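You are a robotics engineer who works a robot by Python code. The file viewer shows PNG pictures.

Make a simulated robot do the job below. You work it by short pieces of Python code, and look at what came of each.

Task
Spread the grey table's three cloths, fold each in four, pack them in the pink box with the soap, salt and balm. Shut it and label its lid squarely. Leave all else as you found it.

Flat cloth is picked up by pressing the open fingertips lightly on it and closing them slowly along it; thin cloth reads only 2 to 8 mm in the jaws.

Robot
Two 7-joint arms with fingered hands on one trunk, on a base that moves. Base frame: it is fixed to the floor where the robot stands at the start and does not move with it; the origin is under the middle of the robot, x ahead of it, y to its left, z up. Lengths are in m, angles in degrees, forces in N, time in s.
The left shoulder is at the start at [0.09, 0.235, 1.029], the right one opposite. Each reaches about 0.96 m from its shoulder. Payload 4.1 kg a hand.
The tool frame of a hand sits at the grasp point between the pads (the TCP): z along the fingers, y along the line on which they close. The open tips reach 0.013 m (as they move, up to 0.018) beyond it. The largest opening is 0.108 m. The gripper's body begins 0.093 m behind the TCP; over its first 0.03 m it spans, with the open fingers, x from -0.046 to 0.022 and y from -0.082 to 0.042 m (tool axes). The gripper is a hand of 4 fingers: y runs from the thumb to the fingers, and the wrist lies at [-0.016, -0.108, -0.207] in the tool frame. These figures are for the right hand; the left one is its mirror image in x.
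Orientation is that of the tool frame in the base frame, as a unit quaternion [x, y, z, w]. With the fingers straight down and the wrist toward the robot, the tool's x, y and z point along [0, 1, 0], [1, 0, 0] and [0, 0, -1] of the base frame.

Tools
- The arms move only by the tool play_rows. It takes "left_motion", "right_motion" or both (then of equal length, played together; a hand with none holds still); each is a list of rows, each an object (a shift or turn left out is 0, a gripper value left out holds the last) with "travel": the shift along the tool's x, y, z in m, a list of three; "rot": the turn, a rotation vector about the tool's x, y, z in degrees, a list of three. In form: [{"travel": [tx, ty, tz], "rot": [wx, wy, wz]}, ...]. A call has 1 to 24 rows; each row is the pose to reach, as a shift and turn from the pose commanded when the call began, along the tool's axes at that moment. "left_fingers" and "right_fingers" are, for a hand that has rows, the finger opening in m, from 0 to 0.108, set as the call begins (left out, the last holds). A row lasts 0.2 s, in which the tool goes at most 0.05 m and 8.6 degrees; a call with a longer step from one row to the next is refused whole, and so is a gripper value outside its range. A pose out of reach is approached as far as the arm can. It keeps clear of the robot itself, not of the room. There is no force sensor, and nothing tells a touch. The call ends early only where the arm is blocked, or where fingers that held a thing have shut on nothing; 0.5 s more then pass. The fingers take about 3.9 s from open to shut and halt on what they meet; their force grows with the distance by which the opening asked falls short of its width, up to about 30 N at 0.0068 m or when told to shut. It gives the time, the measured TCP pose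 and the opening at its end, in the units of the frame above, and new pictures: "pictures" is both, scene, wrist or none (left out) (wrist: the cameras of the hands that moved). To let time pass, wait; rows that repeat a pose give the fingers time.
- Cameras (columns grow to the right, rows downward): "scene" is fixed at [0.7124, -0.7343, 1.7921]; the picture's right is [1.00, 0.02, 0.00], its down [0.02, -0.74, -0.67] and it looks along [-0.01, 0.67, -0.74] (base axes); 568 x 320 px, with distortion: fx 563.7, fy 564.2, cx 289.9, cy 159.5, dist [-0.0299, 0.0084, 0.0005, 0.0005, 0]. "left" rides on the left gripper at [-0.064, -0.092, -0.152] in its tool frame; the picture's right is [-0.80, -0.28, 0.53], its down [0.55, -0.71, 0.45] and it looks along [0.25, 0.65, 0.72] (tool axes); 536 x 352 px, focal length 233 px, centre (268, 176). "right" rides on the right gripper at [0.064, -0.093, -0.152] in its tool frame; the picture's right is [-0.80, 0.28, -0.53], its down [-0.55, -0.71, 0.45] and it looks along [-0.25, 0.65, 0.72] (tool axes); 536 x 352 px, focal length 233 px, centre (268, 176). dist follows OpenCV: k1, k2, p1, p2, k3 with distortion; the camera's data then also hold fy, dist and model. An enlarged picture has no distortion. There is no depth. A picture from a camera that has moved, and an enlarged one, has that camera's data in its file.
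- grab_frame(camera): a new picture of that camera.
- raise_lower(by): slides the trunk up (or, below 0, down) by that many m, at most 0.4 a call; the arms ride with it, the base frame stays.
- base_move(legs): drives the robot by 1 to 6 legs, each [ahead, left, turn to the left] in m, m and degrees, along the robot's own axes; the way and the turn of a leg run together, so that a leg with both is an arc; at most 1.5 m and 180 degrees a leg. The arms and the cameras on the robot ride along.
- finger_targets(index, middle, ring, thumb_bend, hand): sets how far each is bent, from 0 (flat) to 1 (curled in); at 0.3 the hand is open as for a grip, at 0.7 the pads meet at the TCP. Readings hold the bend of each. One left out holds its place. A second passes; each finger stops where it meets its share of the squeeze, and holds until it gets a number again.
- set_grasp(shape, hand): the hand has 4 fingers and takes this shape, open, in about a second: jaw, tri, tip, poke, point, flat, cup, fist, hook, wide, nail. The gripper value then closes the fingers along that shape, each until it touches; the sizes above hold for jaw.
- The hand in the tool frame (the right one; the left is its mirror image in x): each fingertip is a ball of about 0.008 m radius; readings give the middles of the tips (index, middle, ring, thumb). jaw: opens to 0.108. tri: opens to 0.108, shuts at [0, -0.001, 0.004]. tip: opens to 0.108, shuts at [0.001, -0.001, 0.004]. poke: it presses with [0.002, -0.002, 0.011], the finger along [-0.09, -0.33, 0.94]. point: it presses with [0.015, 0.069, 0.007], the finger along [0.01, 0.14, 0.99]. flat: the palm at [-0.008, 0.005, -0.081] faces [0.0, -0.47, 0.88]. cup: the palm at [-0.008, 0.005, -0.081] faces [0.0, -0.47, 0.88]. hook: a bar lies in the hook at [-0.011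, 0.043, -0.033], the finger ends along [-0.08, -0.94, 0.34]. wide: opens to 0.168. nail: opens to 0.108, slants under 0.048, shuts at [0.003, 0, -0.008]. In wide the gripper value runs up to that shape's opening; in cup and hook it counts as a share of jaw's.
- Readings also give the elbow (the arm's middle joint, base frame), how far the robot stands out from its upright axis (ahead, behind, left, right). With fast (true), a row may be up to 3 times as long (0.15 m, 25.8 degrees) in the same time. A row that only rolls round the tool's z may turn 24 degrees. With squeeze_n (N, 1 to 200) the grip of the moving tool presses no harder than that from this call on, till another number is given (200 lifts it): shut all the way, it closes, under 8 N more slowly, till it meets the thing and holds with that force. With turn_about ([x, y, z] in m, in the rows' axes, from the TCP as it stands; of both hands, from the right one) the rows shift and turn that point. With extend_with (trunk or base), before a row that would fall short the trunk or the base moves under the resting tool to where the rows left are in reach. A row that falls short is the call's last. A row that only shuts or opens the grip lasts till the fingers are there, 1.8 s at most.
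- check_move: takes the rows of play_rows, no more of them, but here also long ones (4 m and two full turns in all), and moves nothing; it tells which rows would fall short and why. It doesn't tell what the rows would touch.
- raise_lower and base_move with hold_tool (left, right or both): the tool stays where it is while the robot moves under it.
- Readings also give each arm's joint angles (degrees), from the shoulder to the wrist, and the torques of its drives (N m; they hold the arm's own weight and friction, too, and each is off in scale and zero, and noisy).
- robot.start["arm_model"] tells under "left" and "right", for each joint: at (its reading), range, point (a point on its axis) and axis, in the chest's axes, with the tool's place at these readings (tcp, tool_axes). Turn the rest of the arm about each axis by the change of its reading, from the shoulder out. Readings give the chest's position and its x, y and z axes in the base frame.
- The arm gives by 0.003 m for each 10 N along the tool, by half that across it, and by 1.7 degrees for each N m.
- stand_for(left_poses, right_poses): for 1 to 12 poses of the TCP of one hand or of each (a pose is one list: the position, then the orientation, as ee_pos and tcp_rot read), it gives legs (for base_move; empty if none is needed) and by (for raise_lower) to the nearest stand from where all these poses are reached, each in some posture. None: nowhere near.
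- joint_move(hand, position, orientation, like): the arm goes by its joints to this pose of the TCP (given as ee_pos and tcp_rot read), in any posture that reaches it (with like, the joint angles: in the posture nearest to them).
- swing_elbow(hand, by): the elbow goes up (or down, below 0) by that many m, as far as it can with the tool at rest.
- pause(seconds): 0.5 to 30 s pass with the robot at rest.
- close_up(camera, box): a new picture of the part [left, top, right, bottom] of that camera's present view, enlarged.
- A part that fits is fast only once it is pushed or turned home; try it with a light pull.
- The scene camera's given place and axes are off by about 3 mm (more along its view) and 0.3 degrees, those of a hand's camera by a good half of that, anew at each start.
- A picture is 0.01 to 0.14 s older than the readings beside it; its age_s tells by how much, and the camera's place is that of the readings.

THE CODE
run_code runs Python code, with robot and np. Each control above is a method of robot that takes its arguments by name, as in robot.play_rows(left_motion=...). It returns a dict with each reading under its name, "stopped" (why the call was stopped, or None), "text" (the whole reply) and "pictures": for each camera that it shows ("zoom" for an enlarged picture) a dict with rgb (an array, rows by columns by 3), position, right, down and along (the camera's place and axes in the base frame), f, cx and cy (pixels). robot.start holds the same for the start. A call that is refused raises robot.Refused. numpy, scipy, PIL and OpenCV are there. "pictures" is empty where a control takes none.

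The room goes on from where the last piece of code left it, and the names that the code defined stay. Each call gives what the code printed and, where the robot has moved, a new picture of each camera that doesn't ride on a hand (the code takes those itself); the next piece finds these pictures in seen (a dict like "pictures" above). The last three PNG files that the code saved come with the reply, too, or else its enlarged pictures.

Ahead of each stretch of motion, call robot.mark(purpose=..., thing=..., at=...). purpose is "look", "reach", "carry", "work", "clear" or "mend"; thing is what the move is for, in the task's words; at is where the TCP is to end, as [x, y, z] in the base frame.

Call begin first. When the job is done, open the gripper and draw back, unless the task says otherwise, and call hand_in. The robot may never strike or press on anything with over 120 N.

Request:
begin()

```text
The code runs in /workdir/runs/start0.
t: 0.0
left_ee_pos: [0.6058, 0.1736, 0.9395]
left_tcp_rot: [0.707, 0.707, 0.0, 0.0]
left_gripper_width: 0.1076
left_shape: jaw
left_bend: [0.3, 0.3, 0.3, 0.3]
left_fingertips: [[-0.0093, 0.0606, 0.0049], [0.0096, 0.0624, 0.004], [0.0276, 0.0619, 0.0003], [0.0067, -0.0609, 0.002]]
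left_joint angles: [69.2, 58.4, -45.6, 129.1, 61.1, -99.4, 76.0]
left_joint torques: [28.85, 6.49, 7.37, -2.13, -1.87, 0.52, -0.1]
left_elbow: [0.381, 0.486, 1.015]
right_ee_pos: [0.6069, -0.2092, 0.9522]
right_tcp_rot: [0.707, 0.707, -0.001, -0.001]
right_gripper_width: 0.1079
right_shape: jaw
right_bend: [0.3, 0.3, 0.3, 0.3]
right_fingertips: [[0.0097, 0.0618, 0.0034], [-0.0092, 0.0626, 0.0038], [-0.0276, 0.0624, 0.0003], [-0.0072, -0.0611, 0.002]]
right_joint angles: [71.4, 63.8, -37.9, 107.5, -112.7, 94.2, -128.2]
right_joint torques: [21.28, 7.01, 7.69, -0.56, 0.09, -0.55, -0.18]
right_elbow: [0.361, -0.507, 1.046]
trunk travel left (down, up): [-0.522, 0.418]
robot x, y, heading: [0.0013, -0.0024, -0.3]
stands out: [0.69, 0.29, 0.56, 0.59]
chest position: [0.0043, -0.0002, 1.015]
chest axes: [[1.0, 0.0, -0.0043], [0.0, 1.0, 0.0002], [0.0043, -0.0002, 1.0]]
at 0 s; pictures: scene
```

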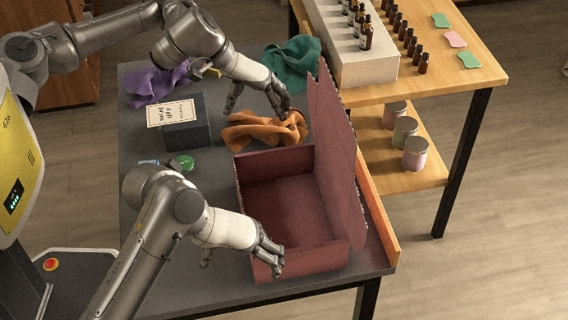

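```python
import numpy as np, json
from PIL import Image
print(robot.start.keys())
for k,v in robot.start.items():
    if k not in('pictures','text'): print(k, v)
def save(p,name,scale=1):
    im=Image.fromarray(p['rgb'])
    if scale!=1: im=im.resize((int(im.width*scale),int(im.height*scale)),Image.LANCZOS)
    im.save(name)
r=robot.close_up(camera='scene',box=[100,20,420,320])
print(r['pictures'].keys()); 
z=r['pictures']['zoom']; print({k:v for k,v in z.items() if k!='rgb'}, z['rgb'].shape)
save(z,'z0.png')
l=robot.grab_frame(camera='left'); rr=robot.grab_frame(camera='right')
print(l['pictures'].keys())
save(l['pictures']['left'],'l0.png',2); save(rr['pictures']['right'],'r0.png',2)
print({k:v for k,v in l['pictures']['left'].items() if k!='rgb'})
```

```text
dict_keys(['stopped', 'text', 't', 'left_ee_pos', 'left_tcp_rot', 'left_gripper_width', 'left_shape', 'left_bend', 'left_fingertips', 'left_joint angles', 'left_joint torques', 'left_elbow', 'right_ee_pos', 'right_tcp_rot', 'right_gripper_width', 'right_shape', 'right_bend', 'right_fingertips', 'right_joint angles', 'right_joint torques', 'right_elbow', 'trunk travel left (down, up)', 'robot x, y, heading', 'stands out', 'chest position', 'chest axes', 'pictures', 'arm_model'])
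stopped None
t 0.0
left_ee_pos [0.6058, 0.1736, 0.9395]
left_tcp_rot [0.707, 0.707, 0.0, 0.0]
left_gripper_width 0.1076
left_shape jaw
left_bend [0.3, 0.3, 0.3, 0.3]
left_fingertips [[-0.0093, 0.0606, 0.0049], [0.0096, 0.0624, 0.004], [0.0276, 0.0619, 0.0003], [0.0067, -0.0609, 0.002]]
left_joint angles [69.2, 58.4, -45.6, 129.1, 61.1, -99.4, 76.0]
left_joint torques [28.85, 6.49, 7.37, -2.13, -1.87, 0.52, -0.1]
left_elbow [0.381, 0.486, 1.015]
right_ee_pos [0.6069, -0.2092, 0.9522]
right_tcp_rot [0.707, 0.707, -0.001, -0.001]
right_gripper_width 0.1079
right_shape jaw
right_bend [0.3, 0.3, 0.3, 0.3]
right_fingertips [[0.0097, 0.0618, 0.0034], [-0.0092, 0.0626, 0.0038], [-0.0276, 0.0624, 0.0003], [-0.0072, -0.0611, 0.002]]
right_joint angles [71.4, 63.8, -37.9, 107.5, -112.7, 94.2, -128.2]
right_joint torques [21.28, 7.01, 7.69, -0.56, 0.09, -0.55, -0.18]
right_elbow [0.361, -0.507, 1.046]
trunk travel left (down, up) [-0.522, 0.418]
robot x, y, heading [0.0013, -0.0024, -0.3]
stands out [0.69, 0.29, 0.56, 0.59]
chest position [0.0043, -0.0002, 1.015]
chest axes [[1.0, 0.0, -0.0043], [0.0, 1.0, 0.0002], [0.0043, -0.0002, 1.0]]
arm_model {'left': {'at': [69.19, 58.43, -45.64, 129.05, 61.12, -99.41, 75.96], 'range': [[-66.0, 170.0], [-23.0, 147.0], [-147.0, 147.0], [2.0, 144.0], [-164.0, 164.0], [-115.0, 115.0], [-172.0, 172.0]], 'point': [[0.0657, 0.1658, 0.0006], [0.0859, 0.2353, 0.014], [0.1667, 0.3167, 0.0074], [0.3768, 0.4859, 0.0017], [0.4173, 0.3892, 0.0356], [0.488, 0.1902, 0.136], [0.5214, 0.1902, 0.0923]], 'axis': [[0.0013, -0.9554, -0.2953], [0.3514, -0.2761, 0.8946], [-0.7031, -0.7088, 0.0575], [0.1809, -0.2565, -0.9495], [-0.091, 0.9569, -0.2758], [-0.7701, -0.2433, -0.5897], [-0.608, 0.0001, 0.794]], 'slides': [False, False, False, False, False, False, False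], 'tcp': [0.5978, 0.174, -0.0701], 'tool_axes': [[-0.0005, 1.0, -0.0005], [1.0, 0.0005, 0.0077], [0.0077, -0.0005, -1.0]]}, 'right': {'at': [71.4, 63.79, -37.9, 107.53, -112.7, 94.19, -128.21], 'range': [[-66.0, 170.0], [-23.0, 147.0], [-147.0, 147.0], [2.0, 144.0], [-164.0, 164.0], [-115.0, 115.0], [-172.0, 172.0]], 'point': [[0.0657, -0.1655, 0.0006], [0.0862, -0.2347, 0.0149], [0.161, -0.3218, 0.0158], [0.3568, -0.5069, 0.0325], [0.4298, -0.4414, 0.0828], [0.489, -0.2251, 0.1488], [0.5225, -0.2251, 0.1051]], 'axis': [[-0.0013, -0.9553, 0.2957], [-0.315, -0.2803, -0.9068], [0.6512, -0.7589, 0.0083], [-0.3513, -0.2917, 0.8897], [0.4453, 0.7838, 0.4328], [-0.6243, 0.6183, -0.4775], [0.6077, 0.0002, -0.7942]], 'slides': [False, False, False, False, False, False, False], 'tcp': [0.5988, -0.2089, -0.0573], 'tool_axes': [[-0.0003, 1.0, 0.0], [1.0, 0.0003, 0.0073], [0.0073, 0.0, -1.0]]}}
dict_keys(['zoom'])
{'position': array([ 0.7124, -0.7343,  1.7921]), 'right': array([0.9998, 0.0204, 0.    ]), 'down': array([ 0.0151, -0.7396, -0.6729]), 'along': array([-0.0137,  0.6728, -0.7397]), 'f': 596.9, 'cx': 310.2, 'cy': 148.4, 'age_s': 0.039} (319, 568, 3)
dict_keys(['left'])
{'position': array([0.5134, 0.1094, 1.0913]), 'right': array([-0.2828, -0.7986, -0.5312]), 'down': array([-0.7065,  0.548 , -0.4477]), 'along': array([ 0.6487,  0.2488, -0.7193]), 'f': 233.0, 'cx': 268.0, 'cy': 176.0, 'age_s': 0.028}
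at 0 s; pictures: z0.png, l0.png, r0.png
```

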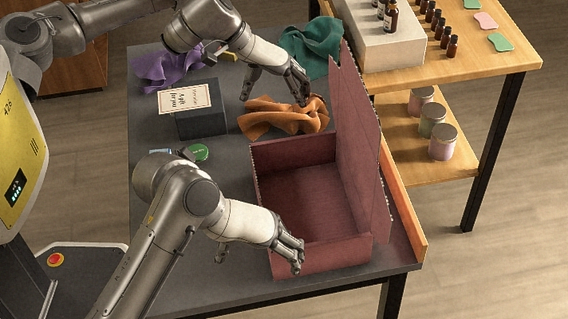

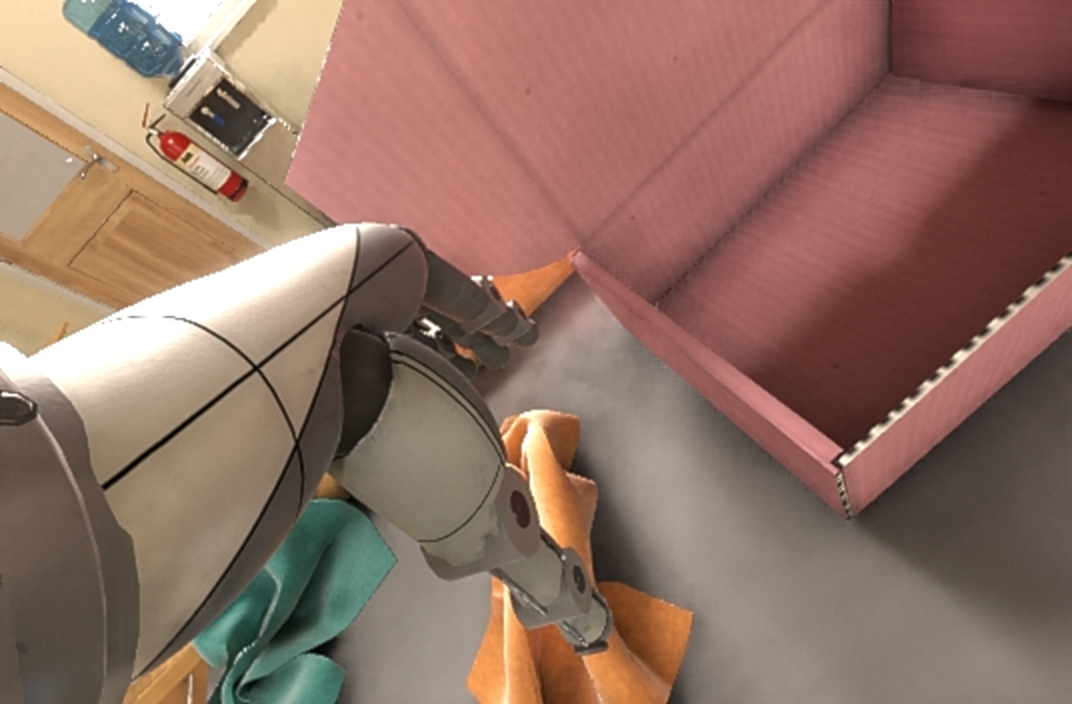

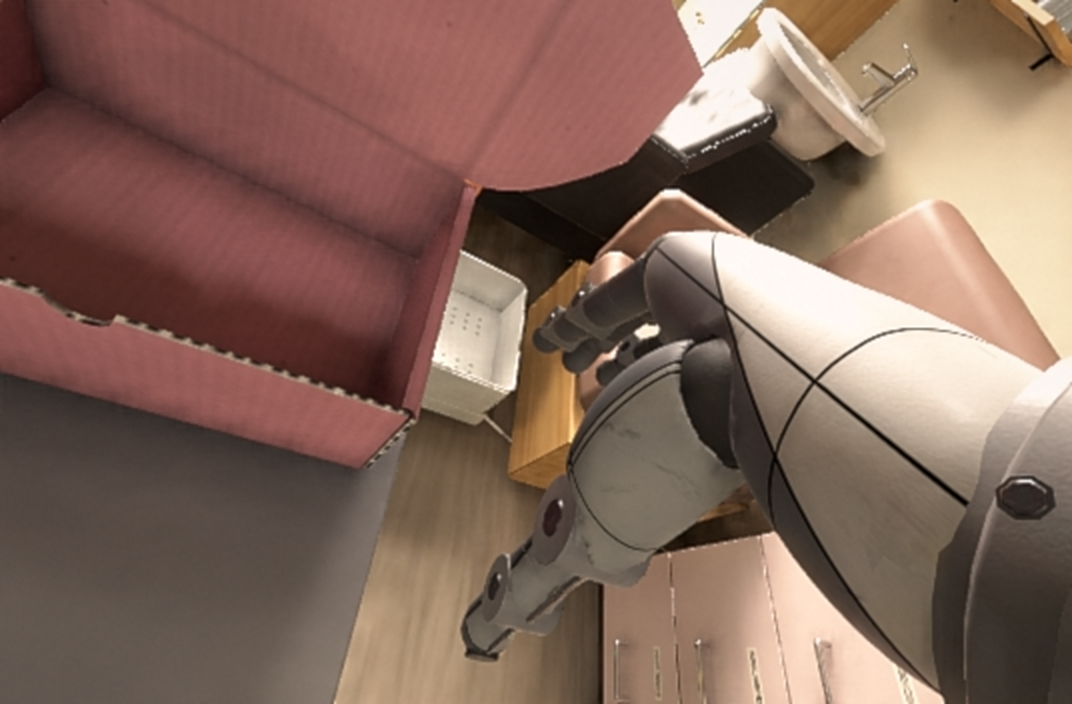

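```python
def zoom(box,name=None,cam='scene',scale=2):
    r=robot.close_up(camera=cam,box=box)
    z=r['pictures']['zoom']
    if name: save(z,name,scale)
    return z
za=zoom([110,50,250,130],'za.png')
zb=zoom([110,120,250,200],'zb.png')
zc=zoom([200,25,360,160],'zc.png')
```

```text
at 0 s; pictures: za.png, zb.png, zc.png
```

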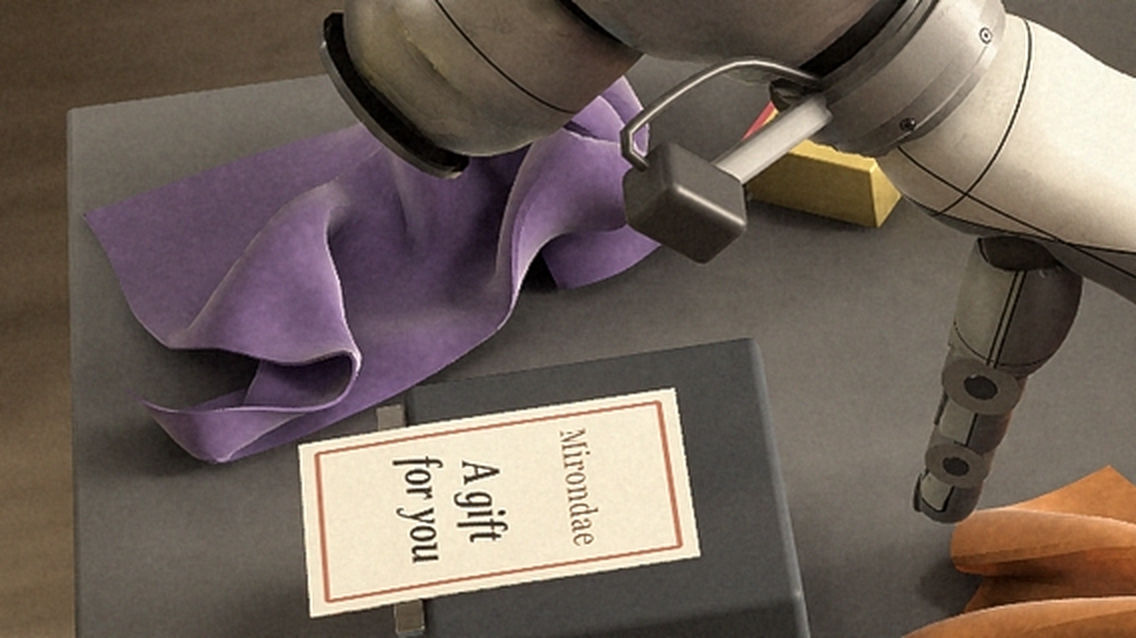

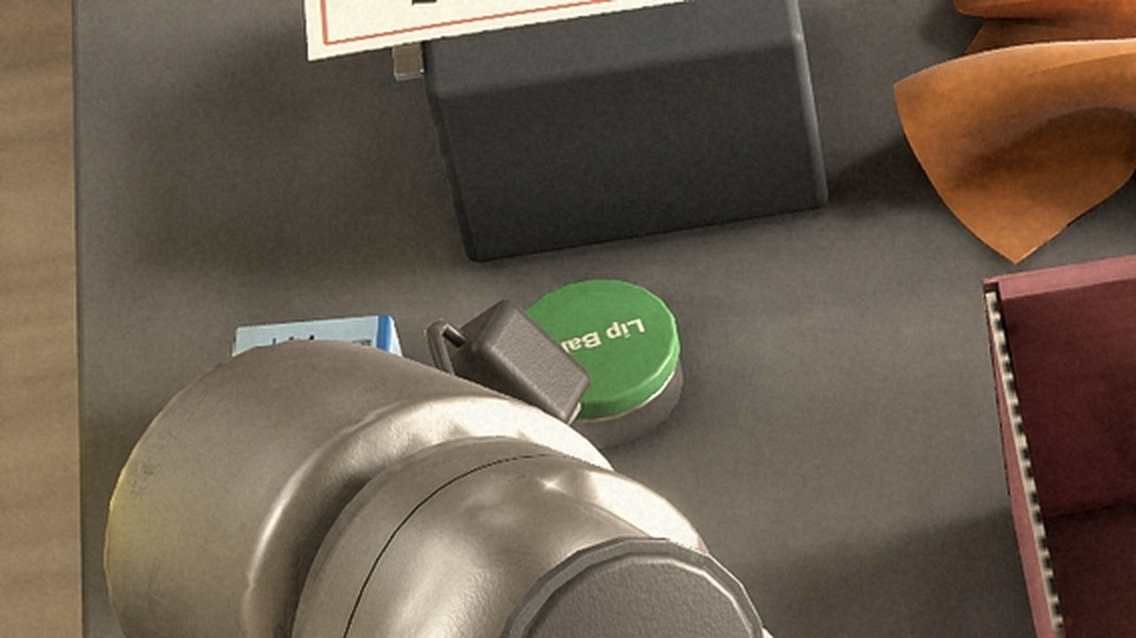

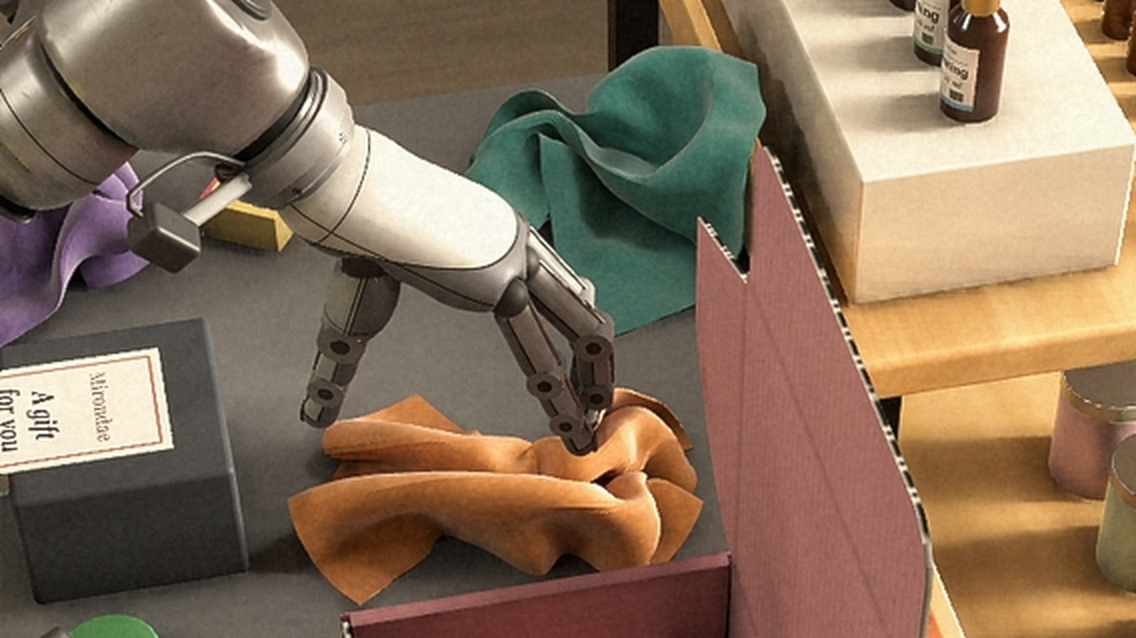

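```python
zd=zoom([220,130,410,300],'zd.png')
ze=zoom([270,40,400,160],'ze.png')
zf=zoom([100,190,420,320],'zf.png')
```

```text
at 0 s; pictures: zd.png, ze.png, zf.png
```

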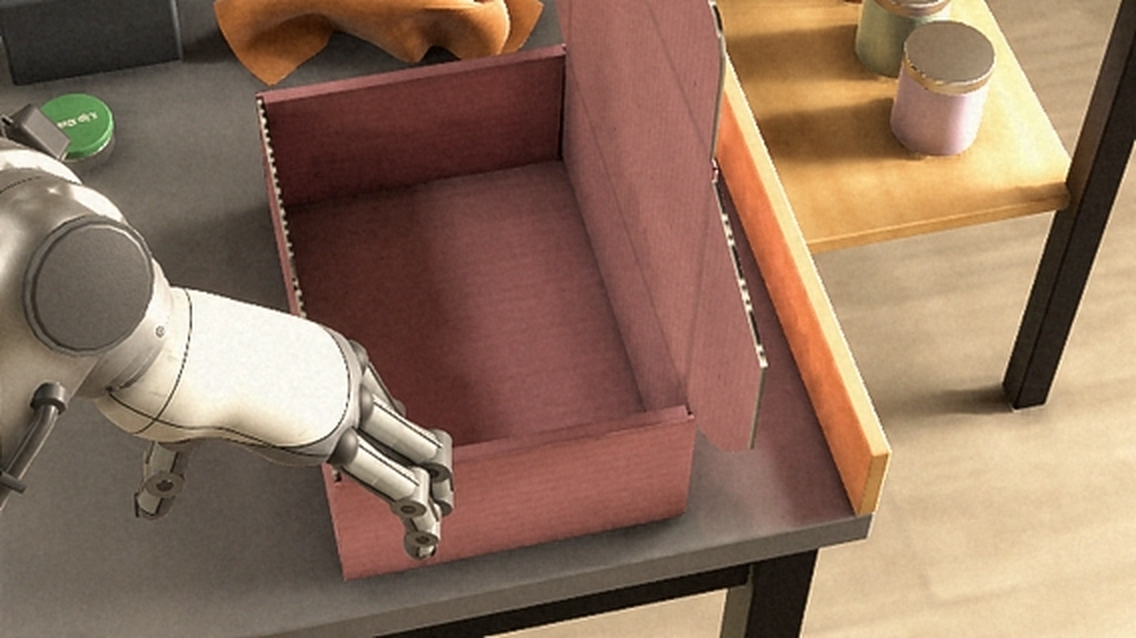

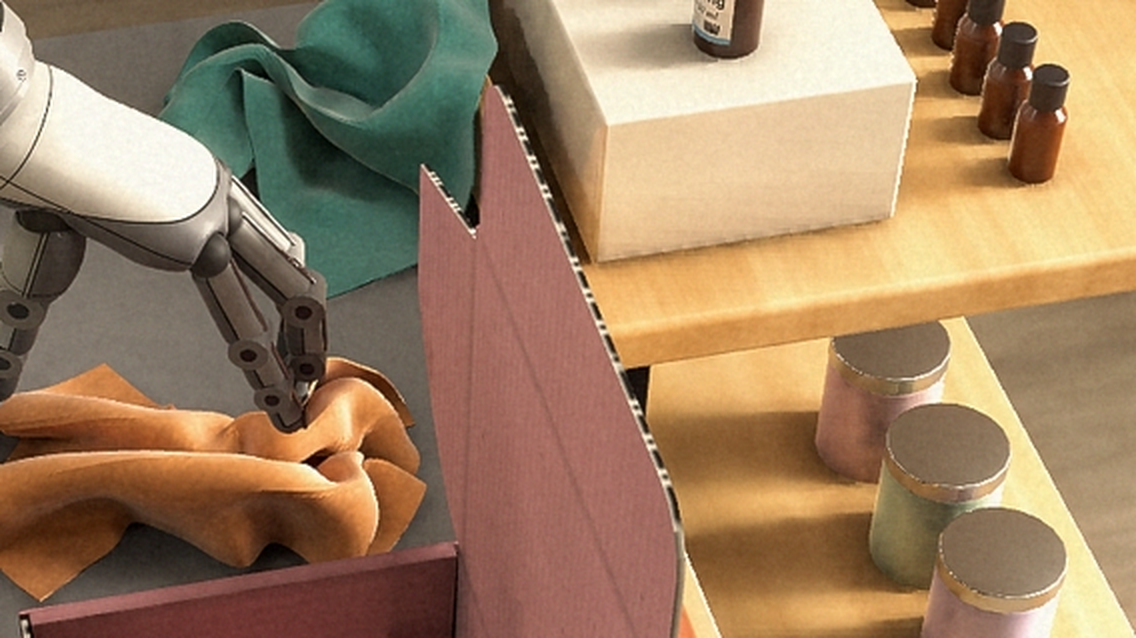

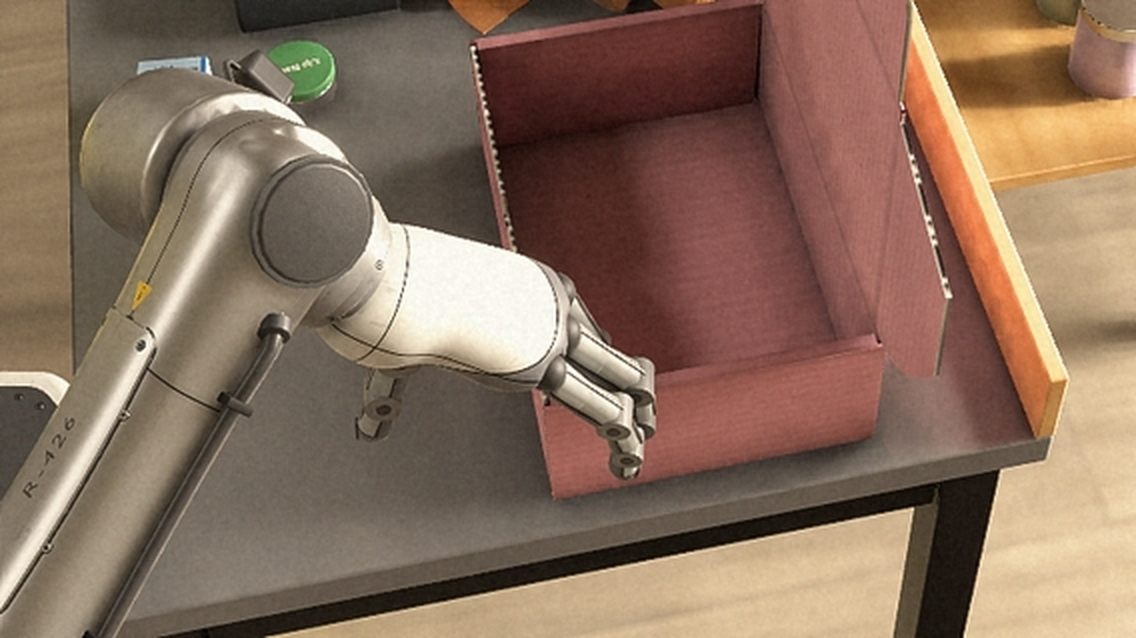

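```python
import cv2
from scipy.spatial.transform import Rotation as R
np.set_printoptions(precision=4,suppress=True,linewidth=150)
def ray(p,u,v):
    f=p['f']; fy=p.get('fy',f)
    x=(u-p['cx'])/f; y=(v-p['cy'])/fy
    if 'dist' in p and p['dist'] is not None:
        K=np.array([[f,0,p['cx']],[0,fy,p['cy']],[0,0,1.]])
        x,y=cv2.undistortPoints(np.array([[[u,v]]],float),K,np.array(p['dist'],float))[0,0]
    d=np.array(p['along'])+x*np.array(p['right'])+y*np.array(p['down'])
    return np.array(p['position']),d/np.linalg.norm(d)
def onz(p,u,v,z,s=2):
    o,d=ray(p,(u+.5)/s-.5,(v+.5)/s-.5); return o+d*(z-o[2])/d[2]
def tri(*obs,s=2):
    A=np.zeros((3,3));b=np.zeros(3);rs=[]
    for p,u,v in obs:
        o,d=ray(p,(u+.5)/s-.5,(v+.5)/s-.5);M=np.eye(3)-np.outer(d,d);A+=M;b+=M@o;rs.append((o,M))
    X=np.linalg.solve(A,b)
    return X,[round(float(np.linalg.norm(M@(X-o))),4) for o,M in rs]
def proj(p,X,s=2):
    X=np.array(X,float)-np.array(p['position'])
    z=X@p['along']; x=X@p['right']/z; y=X@p['down']/z
    if 'dist' in p and p['dist'] is not None:
        k1,k2,p1,p2,k3=p['dist']; r2=x*x+y*y; c=1+k1*r2+k2*r2*r2+k3*r2**3
        x,y=x*c+2*p1*x*y+p2*(r2+2*x*x), y*c+p1*(r2+2*y*y)+2*p2*x*y
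    u=p['f']*x+p['cx']; v=p.get('fy',p['f'])*y+p['cy']
    return np.stack([(u+.5)*s-.5,(v+.5)*s-.5],-1)
L0=l['pictures']['left']; R0=rr['pictures']['right']; S0=robot.start['pictures']['scene']
print({k:v for k,v in S0.items() if k!='rgb'})
print('FL top',tri((zd,258,96),(L0,838,461)))
print('BL top',tri((zd,566,45),(L0,577,252)))
print('BL in bottom',tri((zd,561,160),(L0,657,303)))
print('BR top',tri((zd,690,407),(R0,474,186)))
print('FR bottom',tri((zd,344,579),(R0,366,467)))
print('BR in bottom',tri((L0,890,75),(R0,420,261)))
print('BL in bottom',tri((L0,657,303),(R0,47,87),(zd,561,160)))
print('orange corner', tri((zc,360,603),(L0,693,613)))
print('teal corner', tri((zc,607,335),(L0,397,561)))
```

```text
{'position': array([ 0.7124, -0.7343,  1.7921]), 'right': array([0.9998, 0.0204, 0.    ]), 'down': array([ 0.0151, -0.7396, -0.6729]), 'along': array([-0.0137,  0.6728, -0.7397]), 'f': 563.7, 'cx': 289.9, 'cy': 159.5, 'fy': 564.2, 'dist': array([-0.0299,  0.0084,  0.0005,  0.0005,  0.    ]), 'model': 'radial', 'age_s': 0.039}
FL top (array([0.5675, 0.0874, 0.8965]), [0.004, 0.004])
BL top (array([0.7469, 0.1304, 0.8948]), [0.0044, 0.0044])
BL in bottom (array([0.7436, 0.108 , 0.8147]), [0.0073, 0.0073])
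BR top (array([ 0.8083, -0.1237,  0.8931]), [0.0046, 0.0046])
FR bottom (array([ 0.6286, -0.1707,  0.8   ]), [0.0046, 0.0046])
BR in bottom (array([ 0.8016, -0.1222,  0.8002]), [0.0018, 0.0018])
BL in bottom (array([0.7394, 0.1111, 0.812 ]), [0.0072, 0.0094, 0.0104])
orange corner (array([0.5587, 0.1844, 0.8007]), [0.0055, 0.0055])
teal corner (array([0.6836, 0.4094, 0.7847]), [0.0033, 0.0033])
at 0 s; pictures: none, as the robot has not moved
```

```python
from PIL import ImageDraw
def topview(pics,xr,yr,z,name=None,res=0.001,grid=0.05):
    # image: up = +x, left=+y
    xs=np.arange(xr[1],xr[0],-res); ys=np.arange(yr[1],yr[0],-res)
    X,Y=np.meshgrid(xs,ys,indexing='ij')
    P=np.stack([X,Y,np.full_like(X,z)],-1)
    out=np.zeros(X.shape+(3,),np.uint8); best=np.zeros(X.shape)
    for p in pics:
        uv=proj(p,P,s=1).astype(np.float32)
        h,w=p['rgb'].shape[:2]
        dep=(P-p['position'])@p['along']
        m=(uv[...,0]>=0)&(uv[...,0]<=w-1)&(uv[...,1]>=0)&(uv[...,1]<=h-1)&(dep>0.01)
        q=p['f']/np.maximum(dep,1e-3)
        m&=q>best
        im=cv2.remap(np.ascontiguousarray(p['rgb']),uv[...,0],uv[...,1],cv2.INTER_CUBIC)
        out[m]=im[m]; best[m]=q[m]
    im=Image.fromarray(out); d=ImageDraw.Draw(im,'RGBA')
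    if grid:
        for x in np.arange(np.ceil(xr[0]/grid)*grid,xr[1],grid):
            v=(xr[1]-x)/res; d.line([(0,v),(im.width,v)],fill=(255,255,255,60)); d.text((2,v-11),'%.2f'%x,fill=(255,255,0,255))
        for y in np.arange(np.ceil(yr[0]/grid)*grid,yr[1],grid):
            u=(yr[1]-y)/res; d.line([(u,0),(u,im.height)],fill=(255,255,255,60)); d.text((u+2,2),'%.2f'%y,fill=(255,255,0,255))
    if name: im.save(name)
    return out
def tiles():
    ps=[]
    for b in ([100,25,260,115],[240,25,400,115],[100,105,260,195],[240,105,400,195],[100,185,260,275],[250,185,410,275],[100,230,260,320],[250,230,410,320]):
        ps.append(zoom(b))
    return ps
T0=tiles()
_=topview(T0,(0.25,0.95),(-0.35,0.75),0.80,'top0.png')
for nm,p,u,v in [('tab near-left',za,68,110),('tab far-right',zd,872,515),('tab near edge',zb,78,400),('tab right edge',zf,130,620),('tab left',zc,600,73)]:
    print(nm,onz(p,u,v,0.8))
```

```text
tab near-left [0.1981 0.5241 0.8   ]
tab far-right [ 0.9153 -0.1228  0.8   ]
tab near edge [0.2928 0.1263 0.8   ]
tab right edge [ 0.4103 -0.2457  0.8   ]
tab left [0.6747 0.6432 0.8   ]
at 0 s; pictures: top0.png
```

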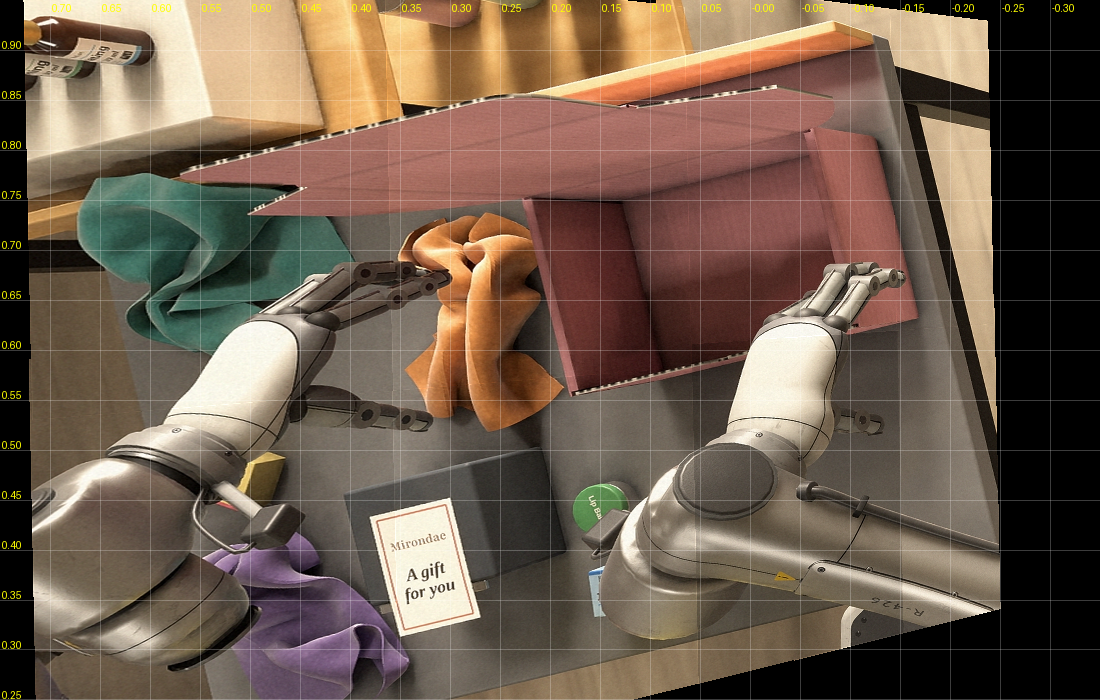

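```python
zo=zoom([215,100,315,160],'zo.png')
zt=zoom([245,28,335,102],'zt.png')
lo=zoom([80,190,380,352],'lo.png',cam='left')
```

```text
at 0 s; pictures: zo.png, zt.png, lo.png
```

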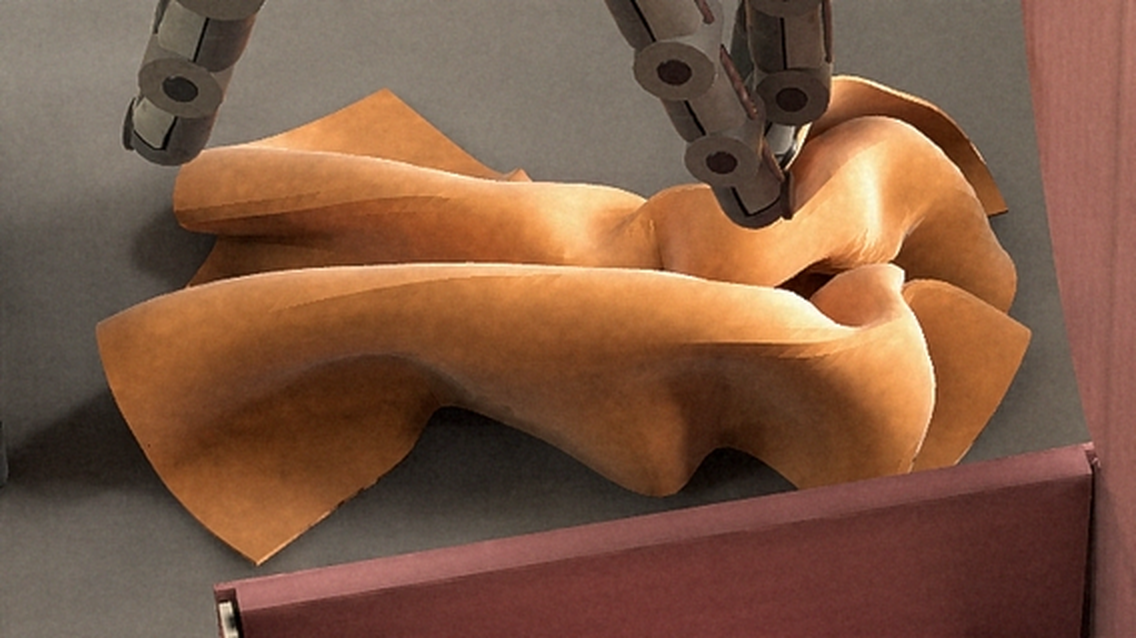

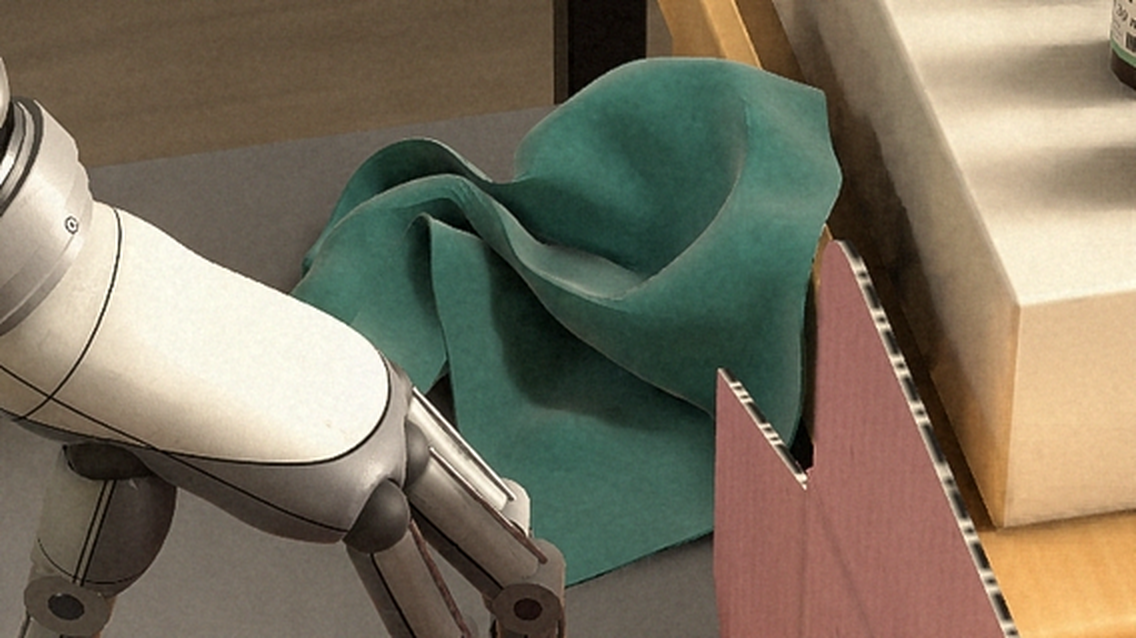

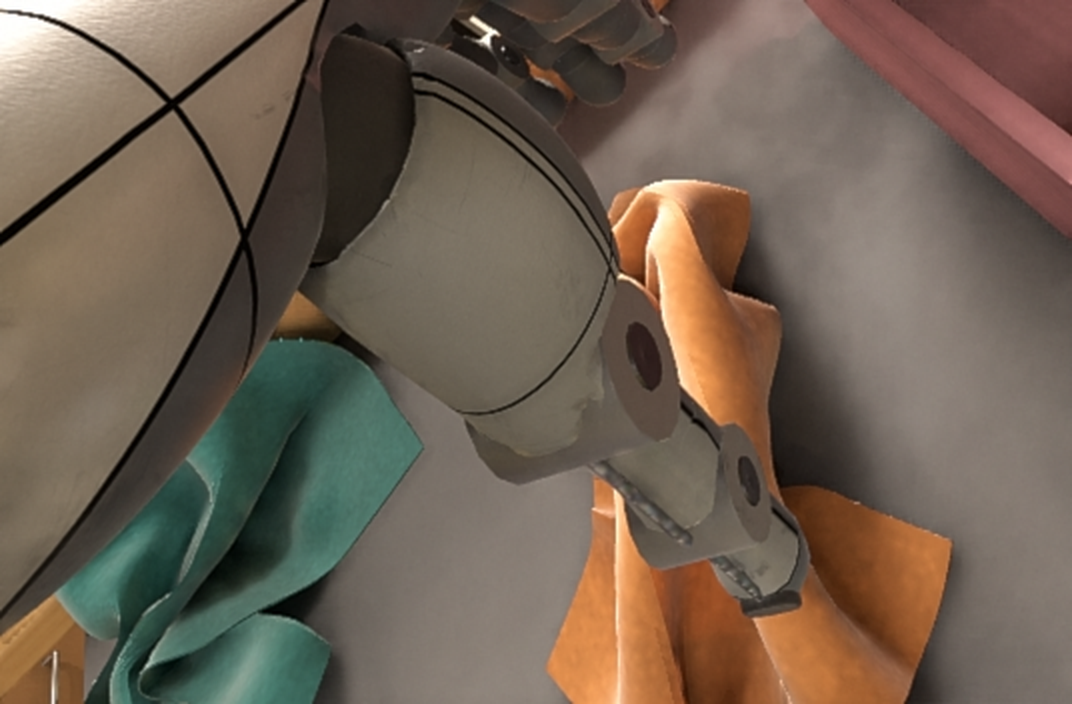

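```python
zoom_L=zoom([380,180,536,290],'a.png',cam='left')
zoom_R=zoom([130,60,290,250],'b.png',cam='right')
zoom_S=zoom([222,135,322,192],'c.png')
```

```text
at 0 s; pictures: a.png, b.png, c.png
```

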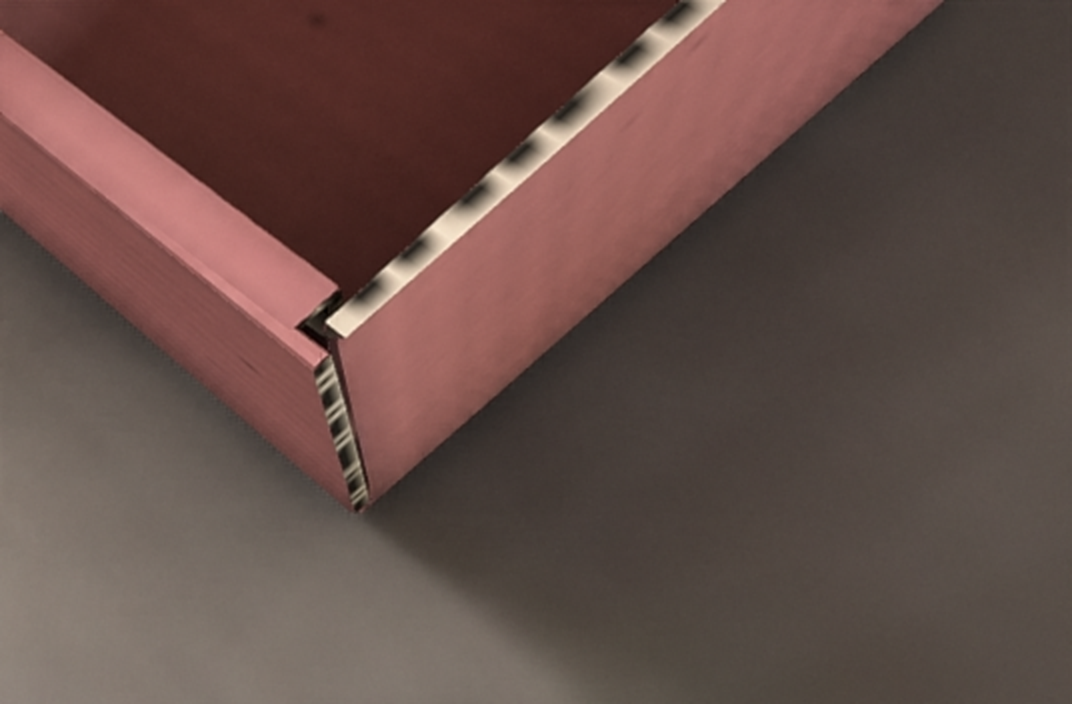

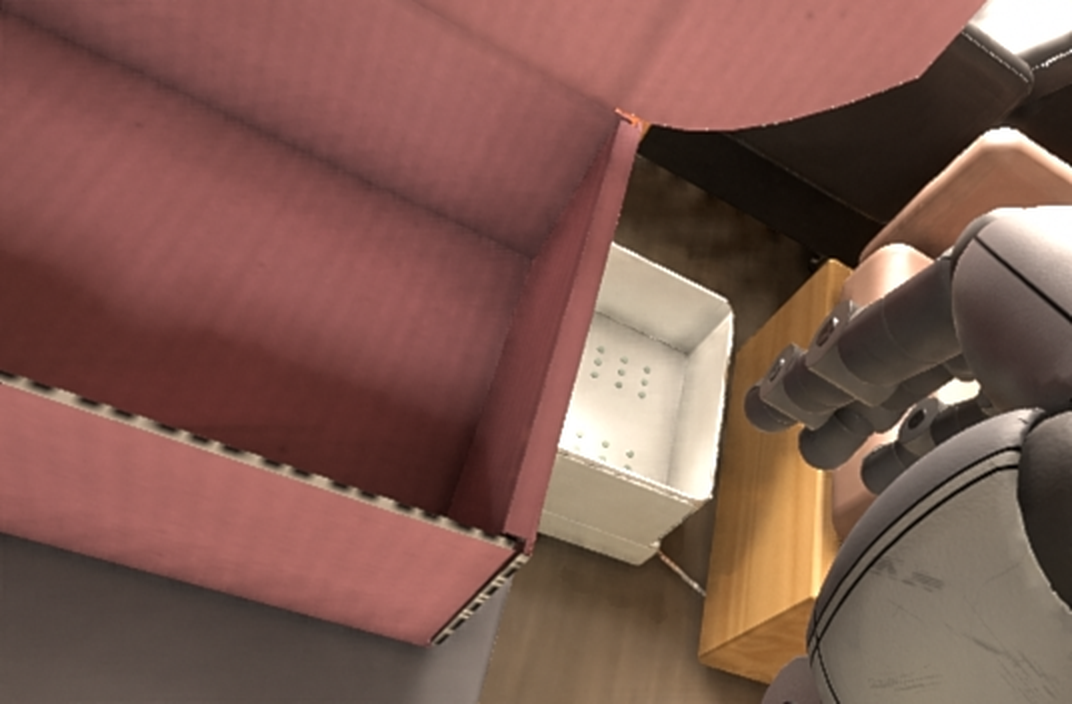

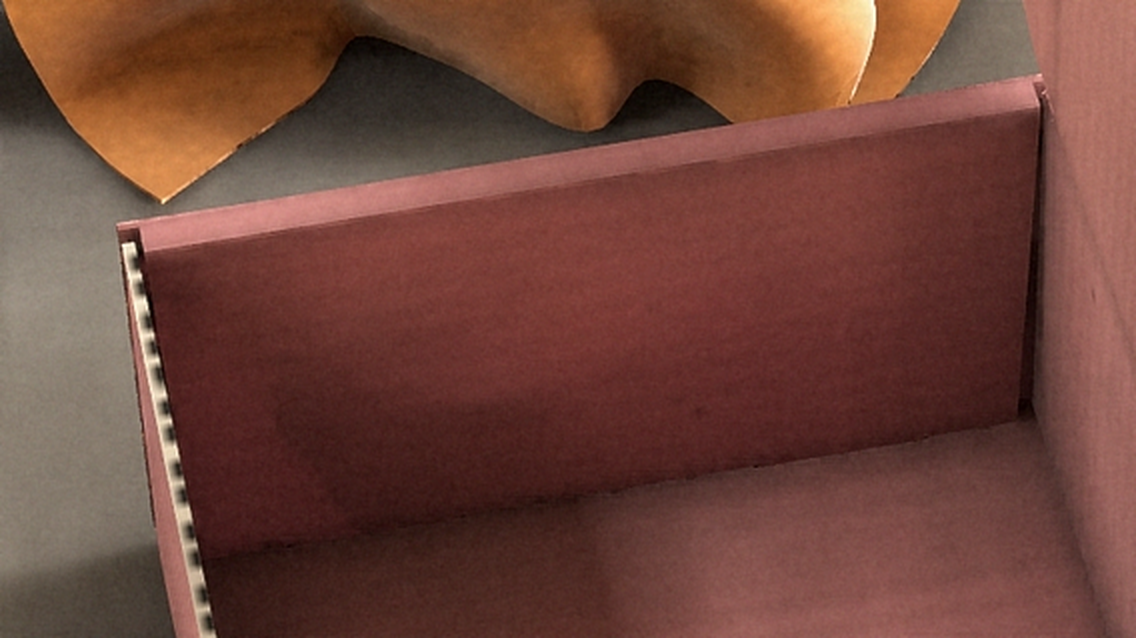

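```python
from scipy.optimize import least_squares
zoom_S2=zoom([240,225,370,298],'c.png')
pts=[[(zoom_L,318,362),(zoom_S,118,224)],
     [(zoom_R,642,130),(zd,692,404)],
     [(zoom_R,433,645),(zd,344,579)],
     [(lo,951,540),(zoom_S,163,203)],
     [(lo,546,668),(zo,386,89)],
     [(lo,749,192),(zo,1031,333)],
     [(L0,577,252),(zoom_S,1040,75)],
     [(L0,890,75),(zoom_R,531,261)]]
def camid(p):
    if np.linalg.norm(p['position']-S0['position'])<1e-3: return 0
    return 1 if np.linalg.norm(p['position']-L0['position'])<1e-3 else 2
def adj(p,c):
    q=dict(p); Rm=R.from_rotvec(c[3:6]).as_matrix()
    q['position']=np.array(p['position'])+c[:3]
    for k in('right','down','along'): q[k]=Rm@np.array(p[k])
    return q
def res(x):
    cs=x[:18].reshape(3,6); X=x[18:].reshape(-1,3); r=[]
    for i,ob in enumerate(pts):
        for p,u,v in ob:
            o,d=ray(adj(p,cs[camid(p)]),(u+.5)/2-.5,(v+.5)/2-.5)
            r+=list(np.cross(d,X[i]-o)/0.0008)
    r+=list(cs[0,:3]/0.003)+list(cs[0,3:]/0.005)
    for k in(1,2): r+=list(cs[k,:3]/0.0018)+list(cs[k,3:]/0.003)
    r+=[(X[2,2]-X[3,2]+0.002)/0.001,(X[3,2]-X[4,2])/0.001,(X[0,2]-X[1,2])/0.0005,(X[0,2]-X[6,2])/0.0005]
    return np.array(r)
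x0=np.concatenate([np.zeros(18)]+[tri(*ob)[0] for ob in pts])
sol=least_squares(res,x0); print(sol.cost); print(sol.x[:18].reshape(3,6)); print(sol.x[18:].reshape(-1,3))
```

```text
822.7887824559016
[[ 0.0078  0.0103 -0.01   -0.0105  0.0304 -0.0102]
 [ 0.0007 -0.0038  0.0009  0.0123 -0.0099 -0.0011]
 [-0.0035  0.      0.0027  0.0012 -0.0025 -0.0014]]
[[ 0.562   0.0852  0.8958]
 [ 0.7968 -0.1313  0.8961]
 [ 0.6193 -0.173   0.7983]
 [ 0.5552  0.1801  0.7985]
 [ 0.5733  0.3386  0.7981]
 [ 0.714   0.2093  0.8122]
 [ 0.7399  0.1227  0.896 ]
 [ 0.8004 -0.1203  0.8031]]
at 0 s; pictures: c.png
```

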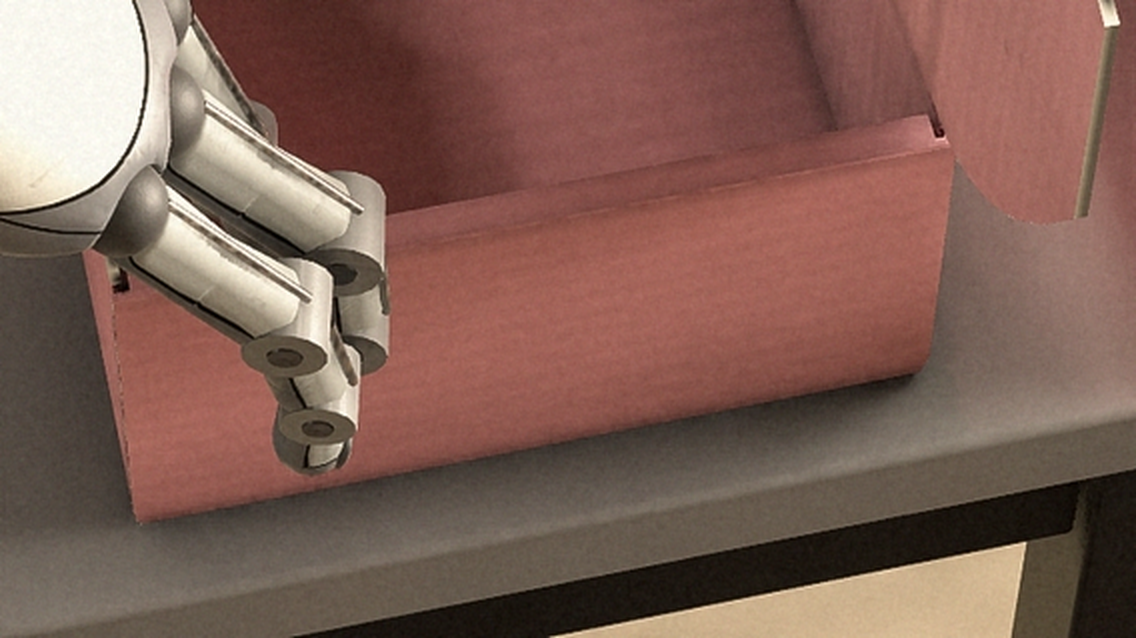

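```python
pts=[[(zoom_L,318,362),(zoom_S,118,224)],
     [(zoom_R,642,130),(zoom_S2,950,143)],
     [(zoom_R,433,645),(zoom_S2,138,522)],
     [(lo,951,540),(zoom_S,163,203)],
     [(lo,546,668),(zo,386,89)],
     [(L0,577,252),(zoom_S,1040,75)],
     [(L0,890,75),(zoom_R,531,261)]]
def tipw(rd,h,i):
    return np.array(rd[h+'_ee_pos'])+R.from_quat(rd[h+'_tcp_rot']).apply(rd[h+'_fingertips'][i])
print(proj(zoom_S2,tipw(robot.start,'right',2)),proj(zo,tipw(robot.start,'left',0)),proj(zo,tipw(robot.start,'left',3)))
def res(x):
    cs=x[:18].reshape(3,6); X=x[18:].reshape(-1,3); r=[]
    for i,ob in enumerate(pts):
        for p,u,v in ob:
            o,d=ray(adj(p,cs[camid(p)]),(u+.5)/2-.5,(v+.5)/2-.5)
            r+=list(np.cross(d,X[i]-o)/0.0008)
    r+=list(cs[0,:3]/0.003)+list(cs[0,3:]/0.005)
    for k in(1,2): r+=list(cs[k,:3]/0.0018)+list(cs[k,3:]/0.003)
    r+=[(X[2,2]-X[3,2]+0.002)/0.001,(X[3,2]-X[4,2])/0.001,(X[0,2]-X[1,2])/0.0005,(X[0,2]-X[5,2])/0.0005]
    return np.array(r)
x0=np.concatenate([np.zeros(18)]+[tri(*ob)[0] for ob in pts])
sol=least_squares(res,x0); print(sol.cost); print(sol.x[:18].reshape(3,6)); print(sol.x[18:].reshape(-1,3))
CS=sol.x[:6]
print(proj(adj(zoom_S2,CS),tipw(robot.start,'right',2)),proj(adj(zo,CS),tipw(robot.start,'left',0)),proj(adj(zo,CS),tipw(robot.start,'left',3)))
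```

```text
[267.5236 440.9872] [699.9221 206.287 ] [119.891  134.8761]
7.748159231813938
[[-0.0007 -0.0011 -0.0009 -0.0021  0.0068  0.003 ]
 [ 0.0002 -0.0001 -0.0015  0.0006  0.0014  0.0001]
 [ 0.0001  0.0005  0.0018  0.0008 -0.0019 -0.0005]]
[[ 0.5603  0.0885  0.895 ]
 [ 0.803  -0.1306  0.8949]
 [ 0.6246 -0.1722  0.7985]
 [ 0.5536  0.1817  0.8   ]
 [ 0.5706  0.3397  0.7998]
 [ 0.7389  0.1283  0.8953]
 [ 0.7999 -0.12    0.8015]]
[308.2269 423.7539] [744.5285 188.0176] [164.7806 118.3855]
at 0 s; pictures: none, as the robot has not moved
```

```python
known=[(zoom_S2,312,435,tipw(robot.start,'right',2)),(zo,750,195,tipw(robot.start,'left',0)),(zo,163,130,tipw(robot.start,'left',3))]
def res2(x):
    r=list(res(x))
    for p,u,v,X in known:
        o,d=ray(adj(p,x[:6]),(u+.5)/2-.5,(v+.5)/2-.5); r+=list(np.cross(d,X-o)/0.0015)
    return np.array(r)
sol=least_squares(res2,x0); print(sol.cost); print(sol.x[:18].reshape(3,6)); print(sol.x[18:].reshape(-1,3))
CS=sol.x[:6]
def zoom(box,name=None,cam='scene',scale=2):
    z=robot.close_up(camera=cam,box=box)['pictures']['zoom']
    if cam=='scene': z=adj(z,CS)
    if name: save(z,name,scale)
    return z
for n in ['za','zb','zc','zd','ze','zf','zo','zt','zoom_S','zoom_S2']: globals()[n]=adj(globals()[n],CS)
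T0=[adj(p,CS) for p in T0]
ZT=0.799
for nm,p,u,v in [('tab near-left',za,68,110),('tab far-right',zd,872,515),('tab near edge',zb,78,400),('tab right edge',zf,130,620),('tab left',zc,600,73)]:
    print(nm,onz(p,u,v,ZT))
a=onz(za,68,110,ZT);b=onz(zb,78,400,ZT);print(np.degrees(np.arctan2(b[0]-a[0],a[1]-b[1])))
a2=onz(zf,130,620,ZT);b2=onz(zd,872,515,ZT);print(np.degrees(np.arctan2(b2[1]-a2[1],b2[0]-a2[0])))
```

```text
8.601160719588355
[[-0.0009 -0.0001 -0.0011 -0.0014  0.0078  0.0023]
 [ 0.0001  0.0005 -0.0008  0.0012  0.0011  0.0001]
 [ 0.0001  0.0009  0.0022  0.001  -0.0022 -0.0001]]
[[ 0.56    0.0893  0.8964]
 [ 0.8021 -0.13    0.8963]
 [ 0.6239 -0.1715  0.8009]
 [ 0.5533  0.182   0.8023]
 [ 0.5703  0.3394  0.8021]
 [ 0.7383  0.1289  0.8967]
 [ 0.8001 -0.1194  0.8018]]
tab near-left [0.1855 0.5241 0.799 ]
tab far-right [ 0.9048 -0.1254  0.799 ]
tab near edge [0.2813 0.1256 0.799 ]
tab right edge [ 0.4001 -0.2471  0.799 ]
tab left [0.6629 0.6393 0.799 ]
13.521463776342825
13.559673981141705
at 0 s; pictures: none, as the robot has not moved
```

```python
ZT=0.800
TH=np.radians(13.54); EU=np.array([np.cos(TH),np.sin(TH),0]); EV=np.array([-np.sin(TH),np.cos(TH),0]); EZ=np.array([0,0,1.])
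O=EU*(onz(zb,78,400,ZT)@EU)+EV*(onz(zf,130,620,ZT)@EV)+EZ*ZT
RT=np.stack([EU,EV,EZ],1)
def W(u,v=None,h=None):
    a=np.array(u,float) if v is None else np.array([u,v,h],float)
    return O+a@RT.T
def T(X): return (np.array(X)-O)@RT
def onh(p,u,v,h=0,s=2): return T(onz(p,u,v,ZT+h,s))
def triT(*obs,s=2):
    X,r=tri(*obs,s=s); return T(X),r
def top(pics,ur=(-0.05,0.6),vr=(-0.05,0.85),h=0,name='top.png',res=0.0008,grid=0.05,marks=None,pick=None):
    us=np.arange(ur[1],ur[0],-res); vs=np.arange(vr[1],vr[0],-res)
    U,V=np.meshgrid(us,vs,indexing='ij')
    P=W(np.stack([U,V,np.full_like(U,h)],-1))
    out=np.zeros(U.shape+(3,),np.uint8); best=np.zeros(U.shape)
    for p in pics:
        uv=proj(p,P,s=1).astype(np.float32)
        hh,w=p['rgb'].shape[:2]
        dep=(P-p['position'])@p['along']
        m=(uv[...,0]>=0)&(uv[...,0]<=w-1)&(uv[...,1]>=0)&(uv[...,1]<=hh-1)&(dep>0.01)
        q=p['f']/np.maximum(dep,1e-3)
        m&=q>best
        im=cv2.remap(np.ascontiguousarray(p['rgb']),uv[...,0],uv[...,1],cv2.INTER_CUBIC)
        out[m]=im[m]; best[m]=q[m]
    im=Image.fromarray(out); d=ImageDraw.Draw(im,'RGBA')
    if grid:
        for x in np.arange(np.ceil(ur[0]/grid-1e-6)*grid,ur[1],grid):
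            v=(ur[1]-x)/res; d.line([(0,v),(im.width,v)],fill=(255,255,255,50)); d.text((2,v-11),'%.2f'%x,fill=(255,255,0,255))
        for y in np.arange(np.ceil(vr[0]/grid-1e-6)*grid,vr[1],grid):
            u=(vr[1]-y)/res; d.line([(u,0),(u,im.height)],fill=(255,255,255,50)); d.text((u+2,2),'%.2f'%y,fill=(255,255,0,255))
    for m in (marks or []):
        x=(vr[1]-m[1])/res;y=(ur[1]-m[0])/res; d.ellipse([x-4,y-4,x+4,y+4],outline=(0,255,255,255))
    if name: im.save(name)
    global LT; LT=(ur,vr,res)
    return out
def px(x,y):
    ur,vr,res=LT; return np.array([ur[1]-y*res,vr[1]-x*res])
_=top(T0)
print(O); print(T(sol.x[18:].reshape(-1,3))); print('robot',T([0,0,0]))
print('disp bottom',onh(zb,472,262),onh(zb,828,205))
for hh in (0.08,0.09,0.1): print(hh,onh(zb,432,92,hh),onh(zb,802,35,hh),onh(za,752,340,hh))
```

```text
[ 0.373  -0.2542  0.8   ]
[[0.2622 0.2902 0.0964]
 [0.4462 0.0203 0.0963]
 [0.2633 0.0216 0.0009]
 [0.2774 0.3818 0.0023]
 [0.3308 0.5309 0.0021]
 [0.4448 0.2869 0.0967]
 [0.4468 0.031  0.0018]]
robot [-0.3031  0.3344 -0.8   ]
disp bottom [0.1172 0.4202 0.    ] [0.2252 0.4203 0.    ]
0.08 [0.1186 0.4122 0.08  ] [0.2255 0.4122 0.08  ] [0.2236 0.5273 0.08  ]
0.09 [0.1197 0.4016 0.09  ] [0.2254 0.4016 0.09  ] [0.2235 0.5155 0.09  ]
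0.1 [0.1208 0.3911 0.1   ] [0.2253 0.3911 0.1   ] [0.2234 0.5037 0.1   ]
at 0 s; pictures: top.png
```

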